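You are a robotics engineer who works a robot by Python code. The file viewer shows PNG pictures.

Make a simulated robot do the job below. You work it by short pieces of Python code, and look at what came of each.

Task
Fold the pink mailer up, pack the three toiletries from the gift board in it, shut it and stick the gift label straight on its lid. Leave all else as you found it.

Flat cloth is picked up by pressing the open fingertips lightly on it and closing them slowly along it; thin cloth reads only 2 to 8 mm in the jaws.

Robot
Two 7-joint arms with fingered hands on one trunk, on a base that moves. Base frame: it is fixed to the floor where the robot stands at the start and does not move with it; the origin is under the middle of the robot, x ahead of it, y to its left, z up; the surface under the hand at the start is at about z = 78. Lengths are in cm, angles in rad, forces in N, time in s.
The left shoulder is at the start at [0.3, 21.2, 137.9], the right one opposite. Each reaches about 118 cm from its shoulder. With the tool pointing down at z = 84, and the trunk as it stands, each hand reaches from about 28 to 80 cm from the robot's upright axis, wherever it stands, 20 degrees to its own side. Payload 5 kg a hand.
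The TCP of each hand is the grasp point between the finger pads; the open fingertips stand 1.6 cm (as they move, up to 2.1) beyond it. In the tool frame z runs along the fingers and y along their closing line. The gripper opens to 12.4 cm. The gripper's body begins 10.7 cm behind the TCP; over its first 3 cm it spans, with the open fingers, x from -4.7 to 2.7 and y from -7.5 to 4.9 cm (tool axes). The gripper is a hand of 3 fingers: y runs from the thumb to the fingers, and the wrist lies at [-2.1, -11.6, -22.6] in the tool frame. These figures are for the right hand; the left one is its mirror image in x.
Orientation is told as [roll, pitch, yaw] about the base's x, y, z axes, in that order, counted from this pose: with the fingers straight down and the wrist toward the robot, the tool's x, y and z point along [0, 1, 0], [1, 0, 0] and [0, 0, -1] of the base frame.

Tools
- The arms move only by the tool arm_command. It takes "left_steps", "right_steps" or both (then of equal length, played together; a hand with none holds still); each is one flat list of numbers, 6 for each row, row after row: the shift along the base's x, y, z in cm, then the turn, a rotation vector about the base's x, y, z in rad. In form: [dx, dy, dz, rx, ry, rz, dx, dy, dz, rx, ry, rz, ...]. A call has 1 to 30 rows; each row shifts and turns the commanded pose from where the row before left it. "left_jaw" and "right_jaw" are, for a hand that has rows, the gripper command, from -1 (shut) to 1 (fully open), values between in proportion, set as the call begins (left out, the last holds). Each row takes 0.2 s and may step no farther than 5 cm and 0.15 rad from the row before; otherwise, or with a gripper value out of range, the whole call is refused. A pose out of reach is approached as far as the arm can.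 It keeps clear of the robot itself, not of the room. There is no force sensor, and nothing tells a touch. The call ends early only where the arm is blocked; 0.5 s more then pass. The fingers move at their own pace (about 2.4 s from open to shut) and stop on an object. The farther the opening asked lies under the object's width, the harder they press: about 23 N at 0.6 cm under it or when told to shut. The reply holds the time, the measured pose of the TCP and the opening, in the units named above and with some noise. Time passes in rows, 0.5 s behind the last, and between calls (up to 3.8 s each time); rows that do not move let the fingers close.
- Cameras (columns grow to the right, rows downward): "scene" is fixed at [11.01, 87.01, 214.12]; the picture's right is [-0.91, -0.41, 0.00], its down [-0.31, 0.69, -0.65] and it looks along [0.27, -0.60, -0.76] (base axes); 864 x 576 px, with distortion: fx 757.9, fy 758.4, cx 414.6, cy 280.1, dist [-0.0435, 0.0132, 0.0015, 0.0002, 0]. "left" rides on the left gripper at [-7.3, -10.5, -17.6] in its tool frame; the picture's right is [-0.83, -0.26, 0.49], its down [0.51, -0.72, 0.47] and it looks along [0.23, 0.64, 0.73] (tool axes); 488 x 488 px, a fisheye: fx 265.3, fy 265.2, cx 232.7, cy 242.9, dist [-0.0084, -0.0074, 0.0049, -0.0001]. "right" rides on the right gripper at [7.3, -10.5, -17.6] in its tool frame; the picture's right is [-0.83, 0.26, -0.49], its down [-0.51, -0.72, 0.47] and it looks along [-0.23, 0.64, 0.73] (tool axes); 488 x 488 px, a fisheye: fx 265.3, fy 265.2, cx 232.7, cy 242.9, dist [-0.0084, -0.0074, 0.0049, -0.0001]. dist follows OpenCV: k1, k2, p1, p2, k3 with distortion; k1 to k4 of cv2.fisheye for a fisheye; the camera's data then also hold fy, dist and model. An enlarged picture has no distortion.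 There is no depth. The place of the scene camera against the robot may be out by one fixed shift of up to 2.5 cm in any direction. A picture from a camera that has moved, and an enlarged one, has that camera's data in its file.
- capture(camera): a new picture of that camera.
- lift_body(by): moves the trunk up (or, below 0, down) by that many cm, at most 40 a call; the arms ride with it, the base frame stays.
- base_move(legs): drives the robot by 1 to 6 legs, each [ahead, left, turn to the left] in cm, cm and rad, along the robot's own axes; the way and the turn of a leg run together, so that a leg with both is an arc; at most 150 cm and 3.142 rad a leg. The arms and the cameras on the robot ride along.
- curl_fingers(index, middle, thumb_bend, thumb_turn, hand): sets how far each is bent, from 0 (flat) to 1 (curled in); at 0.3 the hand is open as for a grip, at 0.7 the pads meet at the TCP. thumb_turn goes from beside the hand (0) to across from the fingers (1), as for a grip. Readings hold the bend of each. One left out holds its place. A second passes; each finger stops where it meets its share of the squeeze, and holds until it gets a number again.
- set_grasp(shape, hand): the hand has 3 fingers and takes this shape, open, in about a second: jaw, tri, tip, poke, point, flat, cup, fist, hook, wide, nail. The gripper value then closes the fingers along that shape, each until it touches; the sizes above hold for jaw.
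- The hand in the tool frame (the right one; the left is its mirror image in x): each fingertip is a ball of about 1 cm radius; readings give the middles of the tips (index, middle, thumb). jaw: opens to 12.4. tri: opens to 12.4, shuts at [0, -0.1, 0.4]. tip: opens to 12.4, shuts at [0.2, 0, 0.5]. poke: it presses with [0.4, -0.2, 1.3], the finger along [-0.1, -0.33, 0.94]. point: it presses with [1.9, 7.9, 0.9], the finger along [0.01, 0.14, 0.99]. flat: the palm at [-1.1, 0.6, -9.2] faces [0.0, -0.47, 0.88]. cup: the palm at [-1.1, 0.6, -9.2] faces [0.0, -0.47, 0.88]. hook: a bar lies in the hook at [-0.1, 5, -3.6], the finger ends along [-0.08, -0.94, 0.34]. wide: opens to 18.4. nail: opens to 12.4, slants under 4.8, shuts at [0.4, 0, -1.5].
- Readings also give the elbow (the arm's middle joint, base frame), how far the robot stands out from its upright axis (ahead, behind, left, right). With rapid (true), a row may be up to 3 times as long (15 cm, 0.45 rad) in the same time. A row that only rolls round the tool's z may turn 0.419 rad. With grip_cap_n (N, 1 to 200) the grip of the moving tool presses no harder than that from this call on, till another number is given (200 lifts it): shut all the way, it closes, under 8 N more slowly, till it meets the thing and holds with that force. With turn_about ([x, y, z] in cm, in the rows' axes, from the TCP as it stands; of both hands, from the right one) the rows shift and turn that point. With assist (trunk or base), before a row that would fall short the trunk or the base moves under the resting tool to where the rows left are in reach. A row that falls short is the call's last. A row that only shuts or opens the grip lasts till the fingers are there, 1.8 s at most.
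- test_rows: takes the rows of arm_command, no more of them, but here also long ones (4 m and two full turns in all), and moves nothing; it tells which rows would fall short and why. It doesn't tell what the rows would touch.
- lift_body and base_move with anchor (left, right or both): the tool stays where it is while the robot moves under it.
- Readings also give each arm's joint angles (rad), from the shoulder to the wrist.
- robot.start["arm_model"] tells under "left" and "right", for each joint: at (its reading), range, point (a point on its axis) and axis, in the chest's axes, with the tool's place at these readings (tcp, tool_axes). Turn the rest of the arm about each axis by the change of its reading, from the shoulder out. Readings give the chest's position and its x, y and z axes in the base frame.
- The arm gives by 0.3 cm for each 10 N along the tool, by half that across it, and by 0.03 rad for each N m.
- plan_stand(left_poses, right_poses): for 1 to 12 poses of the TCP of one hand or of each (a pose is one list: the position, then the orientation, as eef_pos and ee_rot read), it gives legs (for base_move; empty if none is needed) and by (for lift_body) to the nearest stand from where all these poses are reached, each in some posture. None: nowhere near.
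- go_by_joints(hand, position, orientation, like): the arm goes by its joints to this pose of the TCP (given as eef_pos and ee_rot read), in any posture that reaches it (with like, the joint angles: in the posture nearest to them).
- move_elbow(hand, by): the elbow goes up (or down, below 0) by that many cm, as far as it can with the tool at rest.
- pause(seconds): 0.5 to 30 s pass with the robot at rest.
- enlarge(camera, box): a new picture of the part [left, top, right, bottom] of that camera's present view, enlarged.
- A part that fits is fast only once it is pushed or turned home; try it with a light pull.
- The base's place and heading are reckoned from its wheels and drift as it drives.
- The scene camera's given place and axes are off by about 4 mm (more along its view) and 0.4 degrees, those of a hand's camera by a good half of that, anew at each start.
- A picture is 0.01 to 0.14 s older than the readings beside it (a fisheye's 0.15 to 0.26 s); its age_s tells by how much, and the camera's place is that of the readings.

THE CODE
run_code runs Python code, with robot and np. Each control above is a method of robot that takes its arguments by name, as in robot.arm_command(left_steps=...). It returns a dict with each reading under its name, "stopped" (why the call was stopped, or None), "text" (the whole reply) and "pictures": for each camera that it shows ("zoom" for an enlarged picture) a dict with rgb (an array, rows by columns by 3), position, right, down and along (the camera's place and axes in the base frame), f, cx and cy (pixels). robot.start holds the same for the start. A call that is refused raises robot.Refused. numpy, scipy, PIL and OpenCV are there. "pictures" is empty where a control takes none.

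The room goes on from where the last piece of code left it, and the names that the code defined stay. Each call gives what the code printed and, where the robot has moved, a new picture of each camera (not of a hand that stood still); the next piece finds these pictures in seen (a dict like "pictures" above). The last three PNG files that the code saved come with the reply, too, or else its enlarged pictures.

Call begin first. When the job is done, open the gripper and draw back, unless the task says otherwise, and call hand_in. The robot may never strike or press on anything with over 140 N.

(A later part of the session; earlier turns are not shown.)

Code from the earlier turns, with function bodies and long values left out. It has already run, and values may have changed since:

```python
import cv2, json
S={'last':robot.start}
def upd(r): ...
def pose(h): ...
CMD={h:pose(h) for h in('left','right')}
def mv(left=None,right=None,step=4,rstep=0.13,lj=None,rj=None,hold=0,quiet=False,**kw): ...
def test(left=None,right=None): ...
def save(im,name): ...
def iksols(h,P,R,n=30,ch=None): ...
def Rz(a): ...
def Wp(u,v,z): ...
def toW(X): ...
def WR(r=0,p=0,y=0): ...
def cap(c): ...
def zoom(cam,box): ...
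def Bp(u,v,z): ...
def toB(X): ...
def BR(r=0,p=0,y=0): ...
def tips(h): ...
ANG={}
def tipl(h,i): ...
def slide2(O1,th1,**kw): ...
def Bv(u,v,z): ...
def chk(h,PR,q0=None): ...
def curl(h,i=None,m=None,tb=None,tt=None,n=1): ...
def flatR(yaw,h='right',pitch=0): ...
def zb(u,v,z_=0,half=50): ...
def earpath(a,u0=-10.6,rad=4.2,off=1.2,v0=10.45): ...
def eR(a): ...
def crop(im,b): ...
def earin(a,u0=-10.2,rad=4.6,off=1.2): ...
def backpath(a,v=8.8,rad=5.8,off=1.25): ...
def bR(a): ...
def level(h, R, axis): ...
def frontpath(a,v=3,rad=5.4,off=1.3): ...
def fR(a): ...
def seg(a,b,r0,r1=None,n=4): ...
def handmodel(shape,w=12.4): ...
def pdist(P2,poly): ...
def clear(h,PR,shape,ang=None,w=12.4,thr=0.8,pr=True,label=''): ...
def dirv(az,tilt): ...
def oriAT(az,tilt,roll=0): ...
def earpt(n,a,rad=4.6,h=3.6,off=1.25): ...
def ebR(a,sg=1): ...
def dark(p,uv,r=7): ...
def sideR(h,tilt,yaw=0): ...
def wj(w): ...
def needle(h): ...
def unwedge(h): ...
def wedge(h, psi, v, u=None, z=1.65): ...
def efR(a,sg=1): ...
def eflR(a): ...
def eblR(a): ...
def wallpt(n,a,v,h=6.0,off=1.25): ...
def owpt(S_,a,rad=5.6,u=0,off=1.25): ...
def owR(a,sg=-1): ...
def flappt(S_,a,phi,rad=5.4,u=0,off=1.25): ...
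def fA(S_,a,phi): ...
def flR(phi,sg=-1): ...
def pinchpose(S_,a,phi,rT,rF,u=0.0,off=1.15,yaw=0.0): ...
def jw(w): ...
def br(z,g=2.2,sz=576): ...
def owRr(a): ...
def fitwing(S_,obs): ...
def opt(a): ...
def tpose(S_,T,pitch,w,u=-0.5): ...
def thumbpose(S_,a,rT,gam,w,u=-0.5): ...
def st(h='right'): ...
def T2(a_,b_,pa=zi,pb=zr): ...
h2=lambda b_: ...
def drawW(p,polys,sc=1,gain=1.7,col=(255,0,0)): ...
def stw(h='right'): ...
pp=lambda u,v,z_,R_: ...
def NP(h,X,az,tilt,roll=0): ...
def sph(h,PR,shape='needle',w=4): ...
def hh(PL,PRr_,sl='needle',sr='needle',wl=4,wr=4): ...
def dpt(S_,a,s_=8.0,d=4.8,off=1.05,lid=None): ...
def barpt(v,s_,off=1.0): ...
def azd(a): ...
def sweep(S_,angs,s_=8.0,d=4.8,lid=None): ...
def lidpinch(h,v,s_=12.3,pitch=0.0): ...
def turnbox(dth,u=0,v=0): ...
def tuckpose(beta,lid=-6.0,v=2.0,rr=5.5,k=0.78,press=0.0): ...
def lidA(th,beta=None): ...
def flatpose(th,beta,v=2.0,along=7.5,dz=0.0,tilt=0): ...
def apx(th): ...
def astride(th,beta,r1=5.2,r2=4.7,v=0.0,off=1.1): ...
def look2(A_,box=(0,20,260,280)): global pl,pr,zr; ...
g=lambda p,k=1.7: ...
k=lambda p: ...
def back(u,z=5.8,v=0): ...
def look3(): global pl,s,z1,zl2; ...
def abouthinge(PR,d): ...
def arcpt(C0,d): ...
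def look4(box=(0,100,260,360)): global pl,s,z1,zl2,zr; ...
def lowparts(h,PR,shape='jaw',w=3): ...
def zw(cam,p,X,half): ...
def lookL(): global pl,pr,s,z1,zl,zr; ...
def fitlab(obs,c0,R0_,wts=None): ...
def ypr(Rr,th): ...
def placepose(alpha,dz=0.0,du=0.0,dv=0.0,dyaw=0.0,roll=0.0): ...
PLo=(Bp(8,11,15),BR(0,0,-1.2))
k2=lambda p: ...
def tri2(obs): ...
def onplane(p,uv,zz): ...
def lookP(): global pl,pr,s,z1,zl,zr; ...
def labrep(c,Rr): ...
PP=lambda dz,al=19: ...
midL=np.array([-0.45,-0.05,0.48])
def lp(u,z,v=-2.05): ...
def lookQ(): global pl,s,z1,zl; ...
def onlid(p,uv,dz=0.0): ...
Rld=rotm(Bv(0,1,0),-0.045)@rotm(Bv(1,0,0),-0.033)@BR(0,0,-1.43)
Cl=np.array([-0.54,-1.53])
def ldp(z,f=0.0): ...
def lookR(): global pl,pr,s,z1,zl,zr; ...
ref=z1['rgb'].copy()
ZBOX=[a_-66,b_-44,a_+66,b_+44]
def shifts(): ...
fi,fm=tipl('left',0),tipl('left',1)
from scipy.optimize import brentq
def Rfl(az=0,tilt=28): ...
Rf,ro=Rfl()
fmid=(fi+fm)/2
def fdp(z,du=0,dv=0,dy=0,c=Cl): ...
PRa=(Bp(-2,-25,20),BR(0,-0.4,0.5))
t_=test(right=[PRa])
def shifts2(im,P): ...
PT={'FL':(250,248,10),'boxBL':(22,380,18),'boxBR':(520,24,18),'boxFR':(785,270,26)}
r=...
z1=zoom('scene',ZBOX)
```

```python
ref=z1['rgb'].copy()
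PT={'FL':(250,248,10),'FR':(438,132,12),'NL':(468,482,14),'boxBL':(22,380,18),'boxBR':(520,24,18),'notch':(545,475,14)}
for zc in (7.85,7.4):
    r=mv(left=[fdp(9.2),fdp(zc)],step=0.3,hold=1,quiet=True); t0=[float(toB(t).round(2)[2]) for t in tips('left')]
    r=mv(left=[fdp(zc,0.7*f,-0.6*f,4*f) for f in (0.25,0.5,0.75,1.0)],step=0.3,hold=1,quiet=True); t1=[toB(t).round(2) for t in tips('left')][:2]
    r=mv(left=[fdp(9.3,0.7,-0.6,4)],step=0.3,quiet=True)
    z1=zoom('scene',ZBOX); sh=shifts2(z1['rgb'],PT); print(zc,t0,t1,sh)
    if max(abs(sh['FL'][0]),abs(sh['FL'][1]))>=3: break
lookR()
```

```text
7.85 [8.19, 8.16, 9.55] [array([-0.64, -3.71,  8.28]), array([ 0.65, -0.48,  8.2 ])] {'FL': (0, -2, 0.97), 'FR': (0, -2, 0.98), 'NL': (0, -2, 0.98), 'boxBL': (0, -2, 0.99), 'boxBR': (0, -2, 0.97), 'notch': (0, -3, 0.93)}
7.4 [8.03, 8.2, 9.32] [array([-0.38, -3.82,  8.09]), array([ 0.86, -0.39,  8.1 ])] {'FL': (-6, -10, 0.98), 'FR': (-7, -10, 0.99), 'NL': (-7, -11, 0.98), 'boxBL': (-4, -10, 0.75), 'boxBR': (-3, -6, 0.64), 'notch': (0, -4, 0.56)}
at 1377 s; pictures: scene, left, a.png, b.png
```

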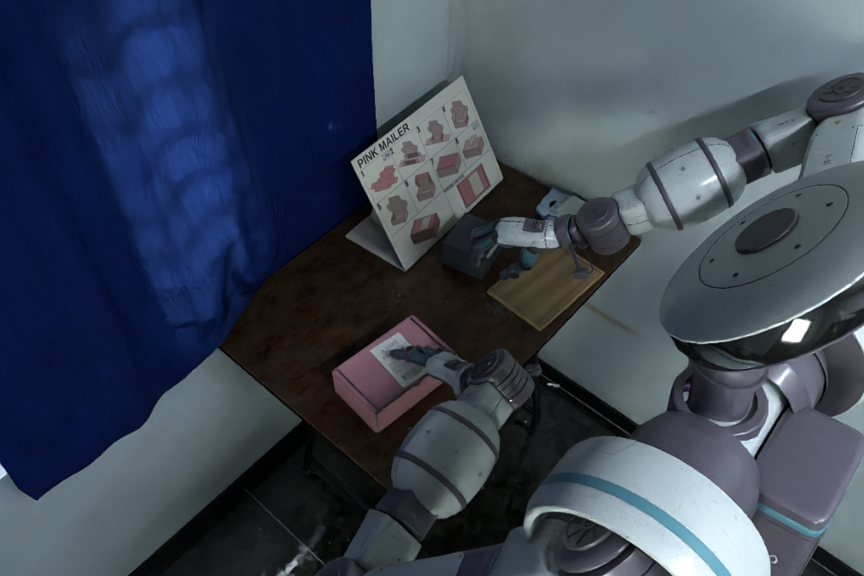

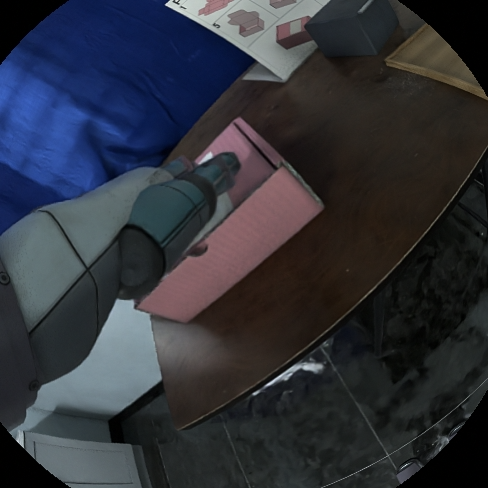

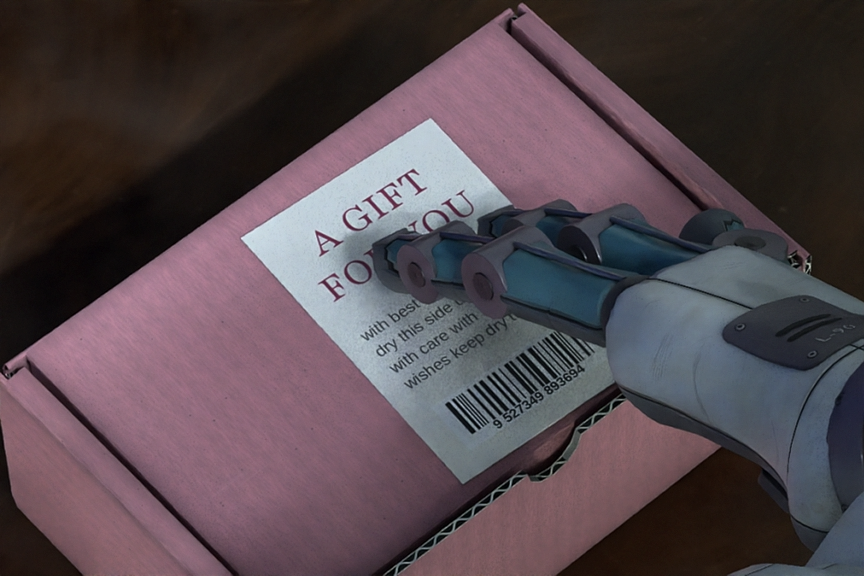

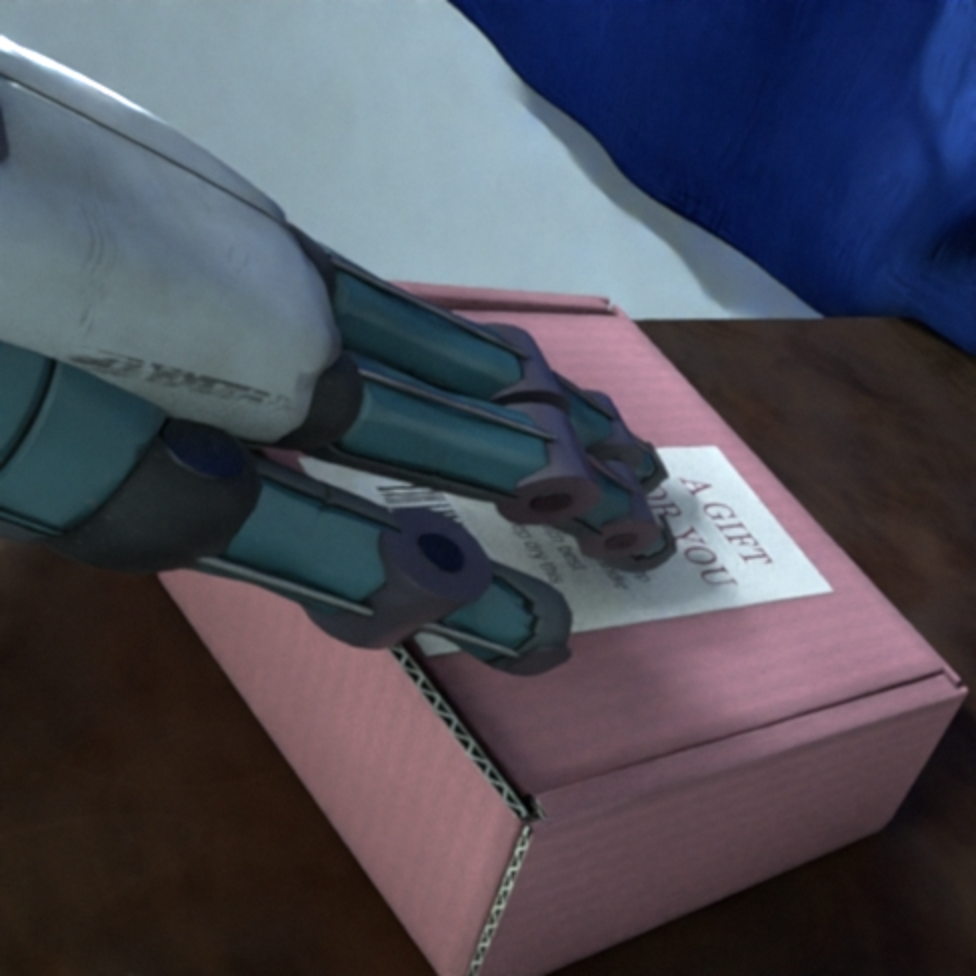

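```python
r=mv(left=[fdp(15),(Bp(-10,4,20),oriAT(0,28,0))],step=2.5,quiet=True)
r=upd(robot.set_grasp(shape='jaw',hand='left'))
Rsm=Rz(np.radians(-3.5))@Rld
def smp(a,z,b=0.0):
    # a along the label, b across, from its middle; z above first touch
    q=Rz(np.radians(-3.5))@np.array([a,b,0]); u=-0.2+q[0]; v=-1.55+q[1]
    return (Bp(u-0.1,v-0.1,8.72+0.04*(u+1.2)+z)-Rsm@midL,Rsm)
r=mv(left=[(Bp(-4,6,20),BR(0,-0.4,-0.6)),smp(0,6),smp(0,1)],step=2.5,lj=jw(3.6),hold=1,quiet=True); print(r['bad']); st('left')
for a in (0,2.4,4.7,-2.4,-4.7):
    r=mv(left=[smp(a,0.8),smp(a,0.1),smp(a,-0.4)],step=1.2,hold=3,quiet=True); print(a,[toB(t).round(2) for t in tips('left')])
    r=mv(left=[smp(a,0.8)],step=0.6,quiet=True)
lookR()
```

```text
False
3.51 [0.58, 0.58, 0.58, 1.0] [ 0.19 -1.64 10.18] [array([-0.42, -4.41,  9.7 ]), array([ 1.89, -4.37,  9.87]), array([0.05, 1.25, 9.68])]
0 [array([-0.41, -4.51,  8.55]), array([ 1.9 , -4.47,  8.72]), array([0.06, 1.13, 8.66])]
2.4 [array([ 2.02, -4.48,  8.74]), array([ 4.33, -4.43,  8.9 ]), array([2.49, 1.17, 8.86])]
4.7 [array([ 4.29, -4.62,  8.65]), array([ 6.6 , -4.57,  8.82]), array([4.69, 1.04, 8.76])]
-2.4 [array([-2.75, -4.15,  8.51]), array([-0.44, -4.11,  8.67]), array([-2.35,  1.51,  8.59])]
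-4.7 [array([-5.04, -4.09,  8.33]), array([-2.73, -4.04,  8.49]), array([-4.63,  1.45,  8.32])]
at 1396 s; pictures: scene, left, a.png, b.png
```

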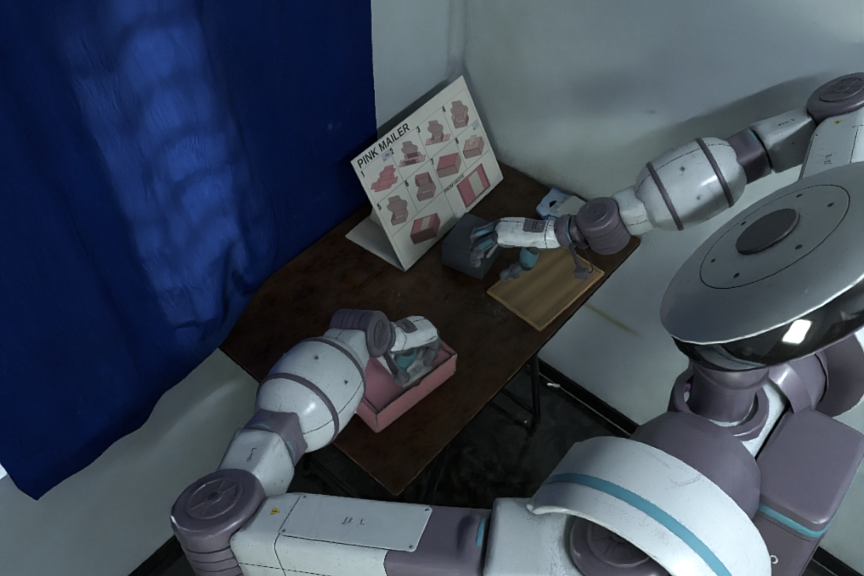

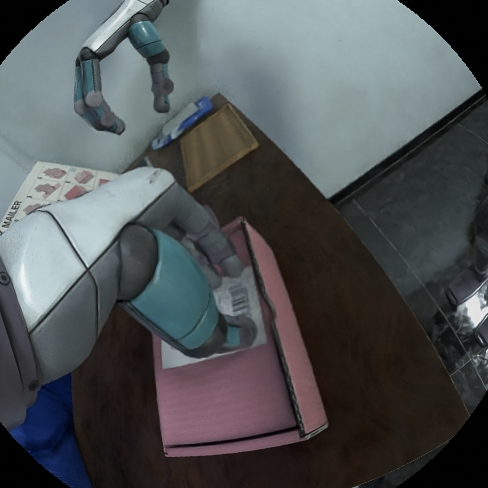

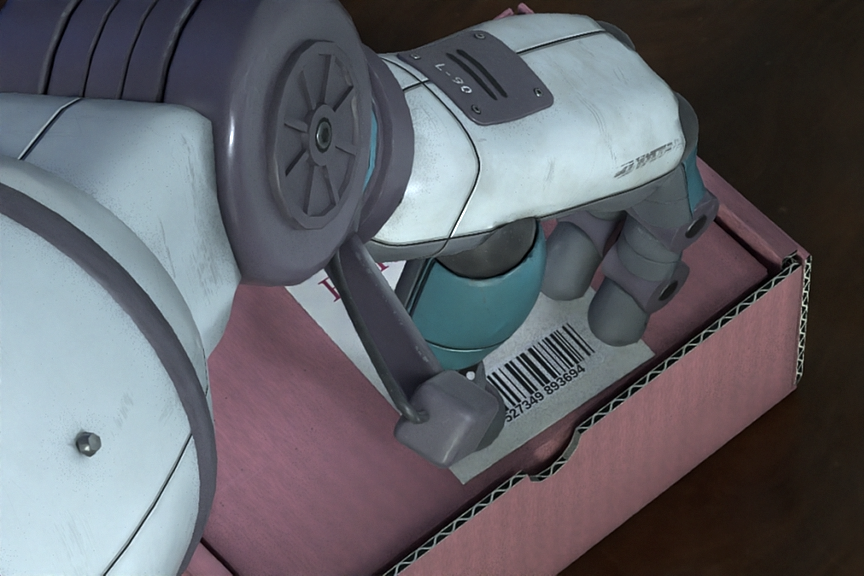

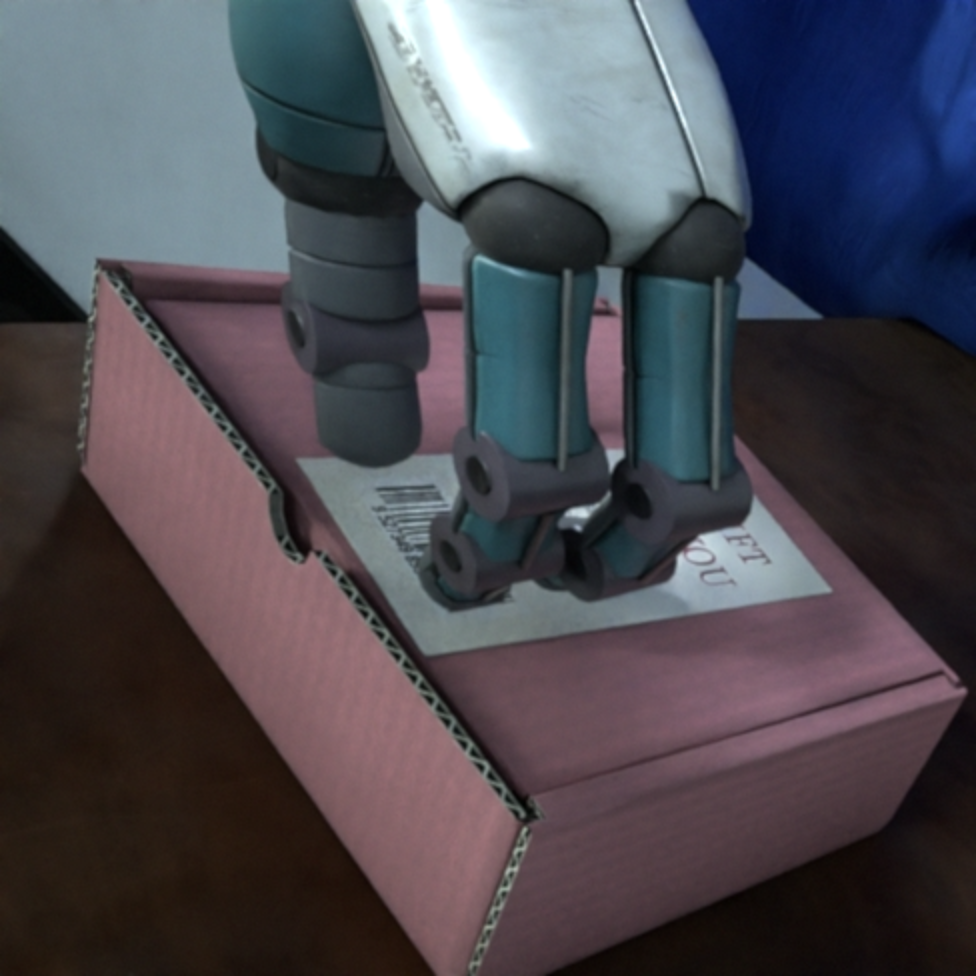

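```python
r=mv(left=[smp(-4.7,1.2)],lj=jw(0.6),hold=3,quiet=True); st('left')
for a in (-4.7,-2.4,0,2.4,4.7):
    r=mv(left=[smp(a,0.8),smp(a,0.1),smp(a,-0.4)],step=1.2,hold=3,quiet=True); print(a,[float(toB(t)[2].round(2)) for t in tips('left')])
    r=mv(left=[smp(a,0.8)],step=0.6,quiet=True)
r=mv(left=[smp(4.7,5),PLo],step=2,lj=jw(4),quiet=True)
s=cap('scene'); z1=zb(0,0,5,62); pl=cap('left'); zl=zoom('left',(245,130,455,340)); pr=cap('right'); zr=zw('right',pr,Bp(0,-2,6),80)
save(g(z1,1.5),'a.png'); save(cv2.resize(g(zr,1.5),None,fx=2,fy=2),'b.png'); save(cv2.resize(g(zl,1.4),None,fx=2,fy=2),'c.png')
```

```text
0.63 [0.68, 0.68, 0.68, 1.0] [-4.38 -1.37 10.01] [array([-5.07, -2.81,  9.49]), array([-2.78, -2.63,  9.61]), array([-4.39, -0.05,  9.59])]
-4.7 [8.32, 8.43, 8.44]
-2.4 [8.5, 8.62, 8.66]
0 [8.62, 8.74, 8.66]
2.4 [8.57, 8.68, 8.76]
4.7 [8.73, 8.84, 8.91]
at 1412 s; pictures: scene, left, a.png, b.png, c.png
```

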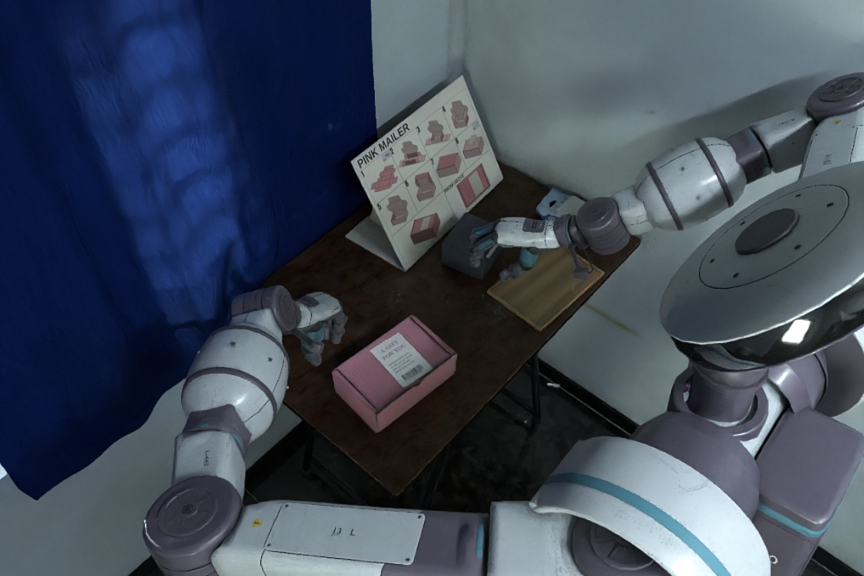

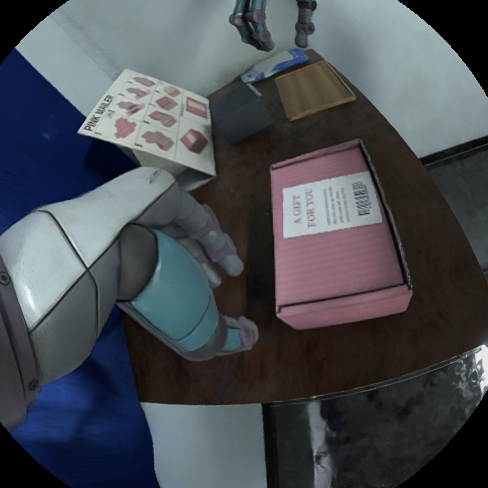

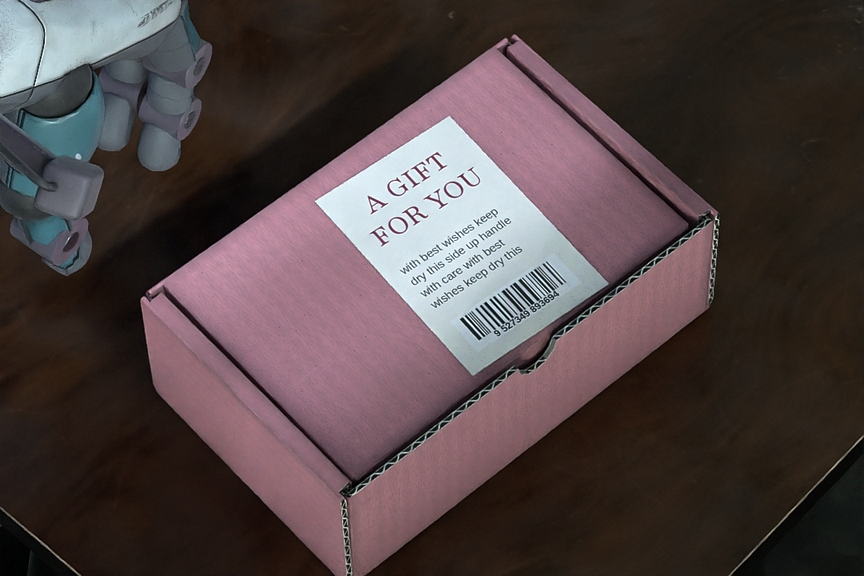

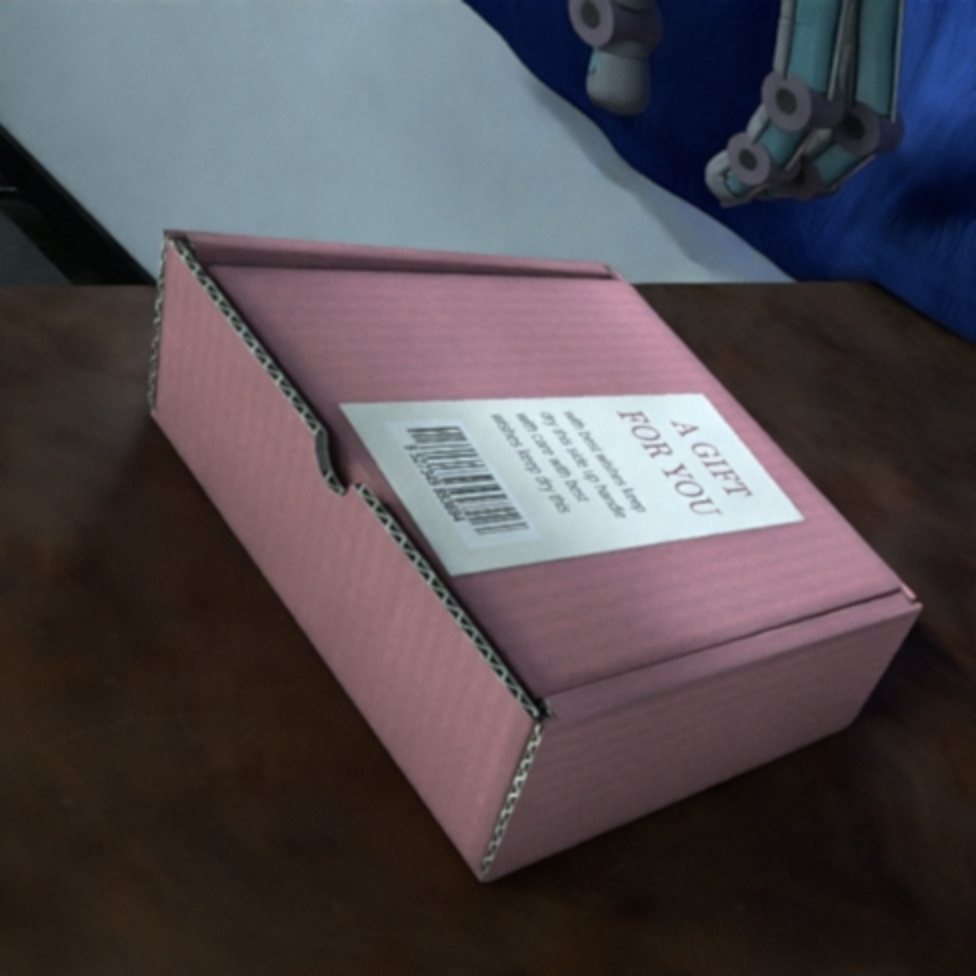

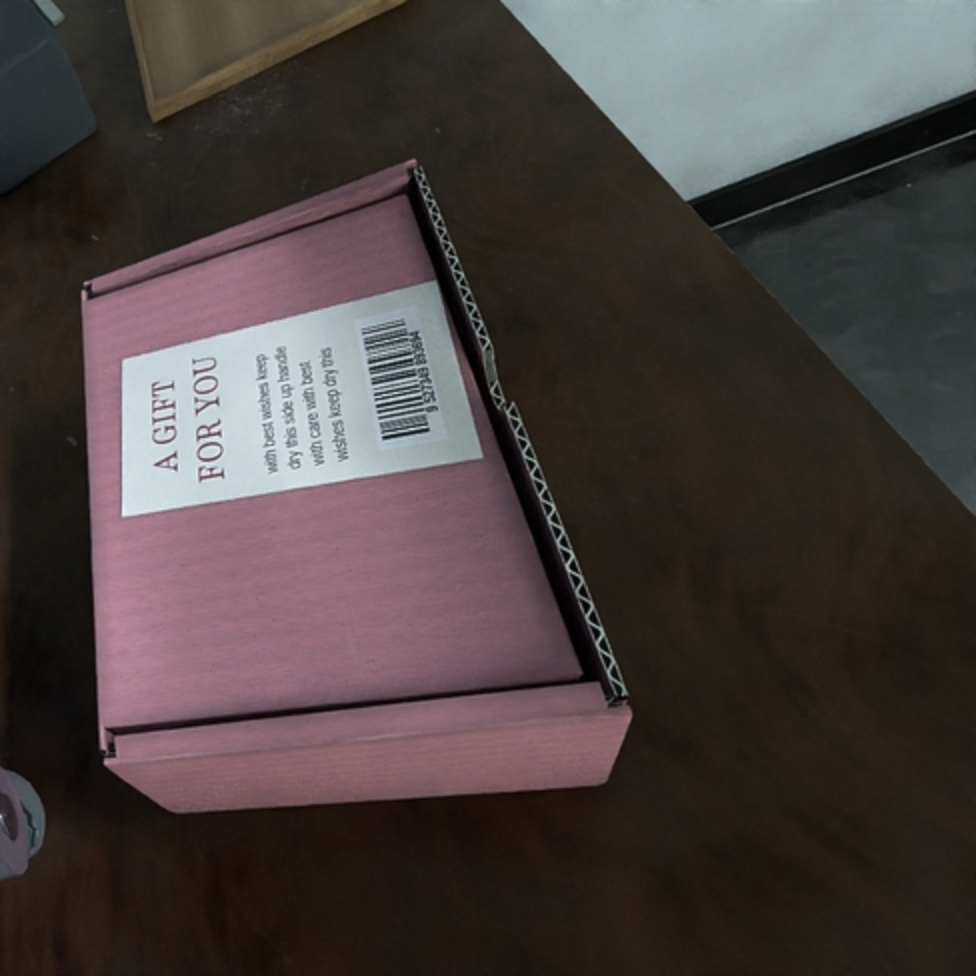

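```python
Hh=cv2.getPerspectiveTransform(np.float32([(104,733),(86,299),(406,192),(584,676)]),np.float32([(6.55,9.8),(6.55,-9.8),(-6.55,-9.8),(-6.55,9.8)]))
Lq=cv2.perspectiveTransform(np.float32([[(121,517),(122,359),(437,280),(484,458)]]),Hh)[0]
d_=(Lq[0]+Lq[1]-Lq[2]-Lq[3])/2; print(Lq.round(2),Lq.mean(0).round(2),np.degrees(np.arctan2(d_[1],d_[0])).round(1))
WLb=[(Bp(2,16,24),BR(0,0,-0.8)),(Wp(30,30,108),WR(0,-0.2,-0.2))]
t_=test(left=WLb)
if 'every row' in t_['text']: r=mv(left=WLb,step=3,lj=1,quiet=True)
sol=iksols('right',(Wp(30,-25,106),WR(0,-0.3,0.2))) if False else None
print(toW(pose('right')[0]),S['last']['right_joint angles'])
```

```text
[[ 5.55  1.91]
 [ 5.1  -5.66]
 [-6.51 -4.95]
 [-6.05  2.69]] [-0.48 -1.5 ] -3.7
left hand would fall short: row 2 (row 2: joint 4 at its end (1 is at the shoulder); short by 8.4 cm and 0.227 rad; the last pose is in reach with the trunk moved by -45.0 cm; with assist the robot looks for a place from which the rows are in reach)
left fingertips at the last pose, as now bent (base frame): [[41.8, 35.4, 107.9], [42.9, 37.4, 107.9], [36.9, 38.8, 106.8]]
[ 44.71 -19.2   98.04] [2.077, 1.438, -2.578, 2.208, 2.848, 0.414, -1.407]
at 1412 s; pictures: scene
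```

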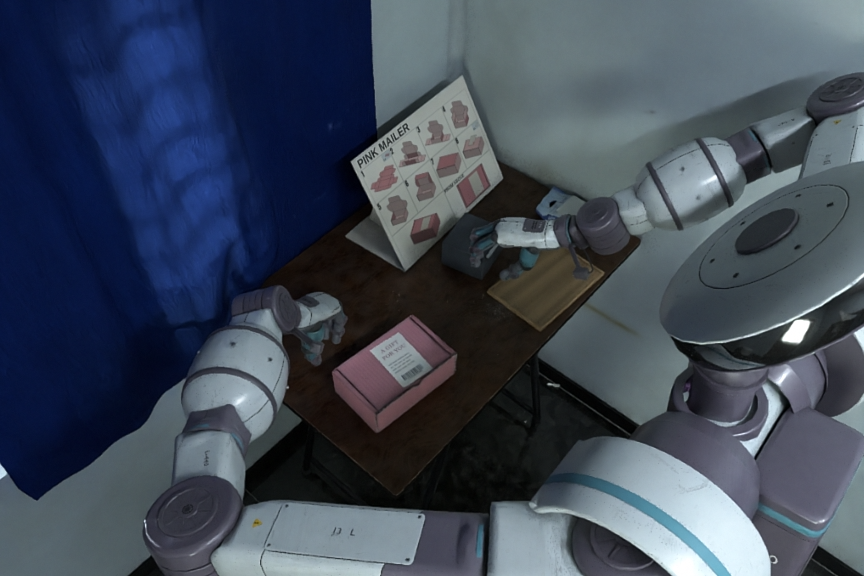

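```python
WLb=[(Bp(2,18,22),BR(0,0,-0.8)),(Wp(47,33,104),WR(0,-0.2,-0.4))]
WRb=[(CMD['right'][0]+np.array([0,0,6]),CMD['right'][1])]
t_=test(left=WLb); t2=test(right=WRb)
if 'every row' in t_['text']: r=mv(left=WLb,step=3,lj=1,quiet=True)
if 'every row' in t2['text']: r=mv(right=WRb,step=2,rj=1,hold=5,quiet=True)
else: r=mv(right=CMD['right'],rj=1,hold=8,quiet=True)
r=upd(robot.pause(seconds=10)); stw('left'); stw('right')
s=cap('scene'); z1=zb(0,0,5,62); save(g(z1,1.5),'a.png')
s0=robot.start['pictures']['scene']['rgb']
cr=lambda im: cv2.resize(np.clip(im[60:340,330:660].astype(float)*1.4,0,255).astype(np.uint8),None,fx=2,fy=2)
save(np.hstack([cr(s0),cr(s['rgb'])]),'b.png')
```

```text
every row is in reach
left fingertips at the last pose, as now bent (base frame): [[58.5, 33.1, 103.9], [60.0, 34.9, 103.9], [54.4, 37.5, 102.8]]
right hand would fall short: row 1 (row 1: joint 3, 5 at its end (1 is at the shoulder); short by 6.2 cm and 0.0 rad; another posture of the arm reaches the last pose; with assist the robot looks for a place from which the rows are in reach)
right fingertips at the last pose, as now bent (base frame): [[43.1, -12.8, 104.7], [43.4, -15.2, 104.8], [37.2, -14.1, 102.3]]
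12.16 [ 46.98  32.83 104.02] [array([ 53.08,  29.23, 105.06]), array([ 54.03,  31.55, 104.93]), array([ 40.59,  35.57, 102.4 ])]
11.83 [ 44.72 -19.23  98.02] [array([ 50.64, -16.01, 100.34]), array([ 51.55, -18.17, 100.35]), array([ 38.56, -21.49,  95.  ])]
at 1431 s; pictures: scene, right, left, a.png, b.png
```

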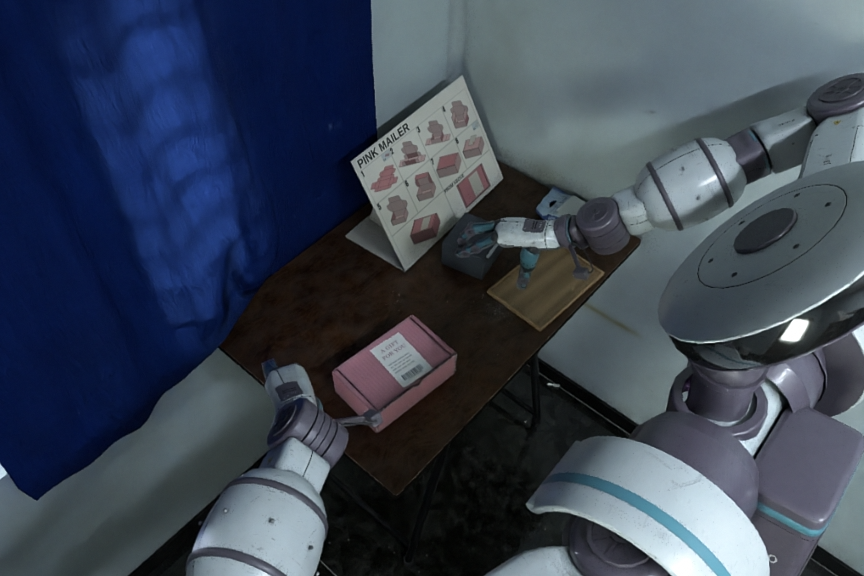

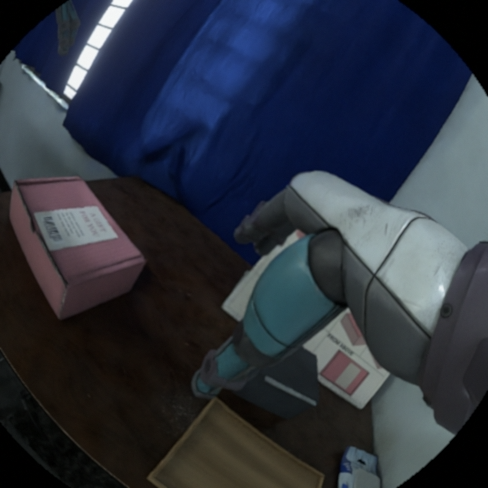

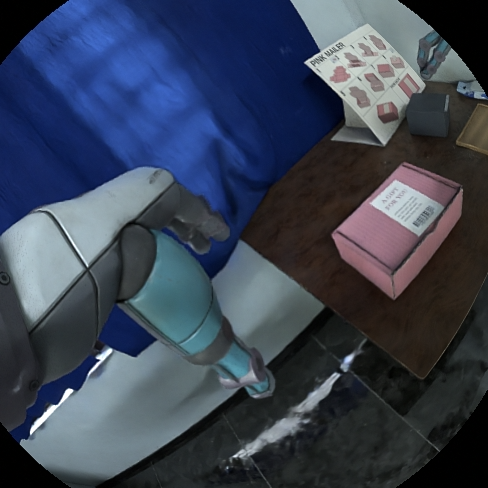

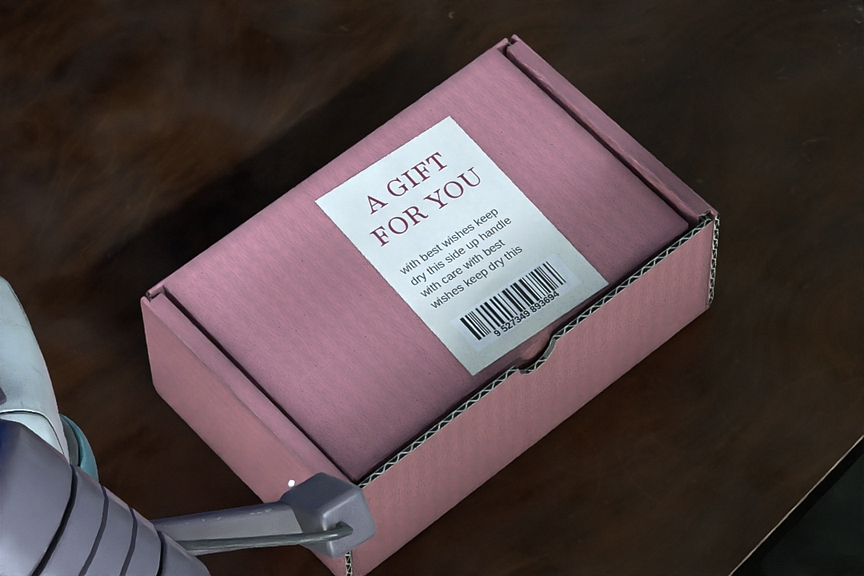

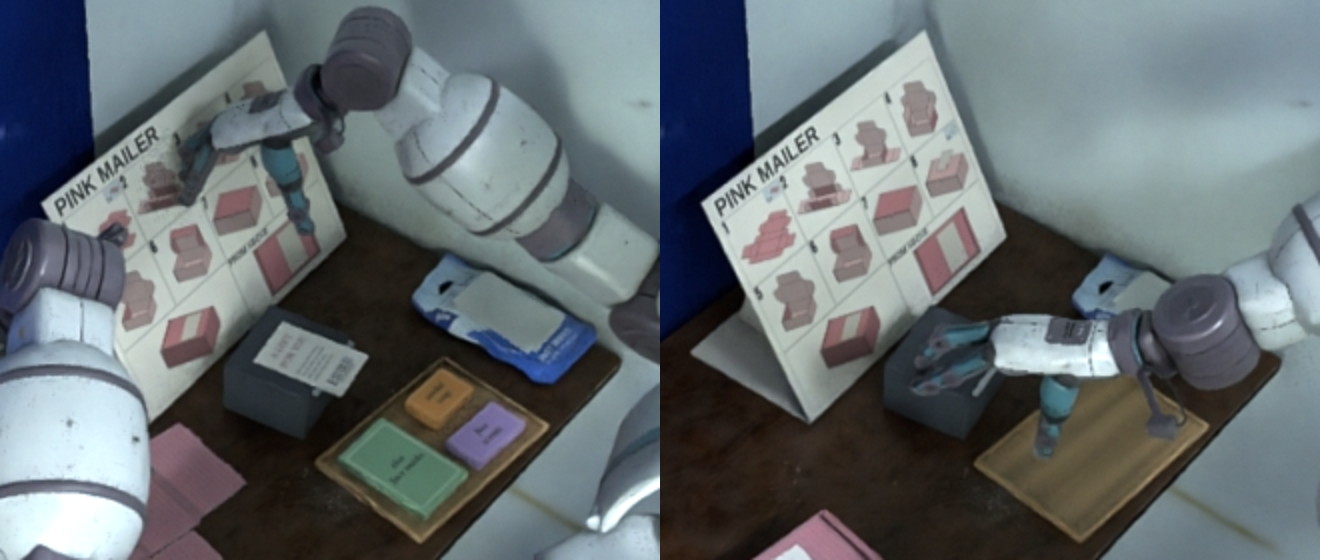

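Request:
hand_in()

```text
Handed in.
```

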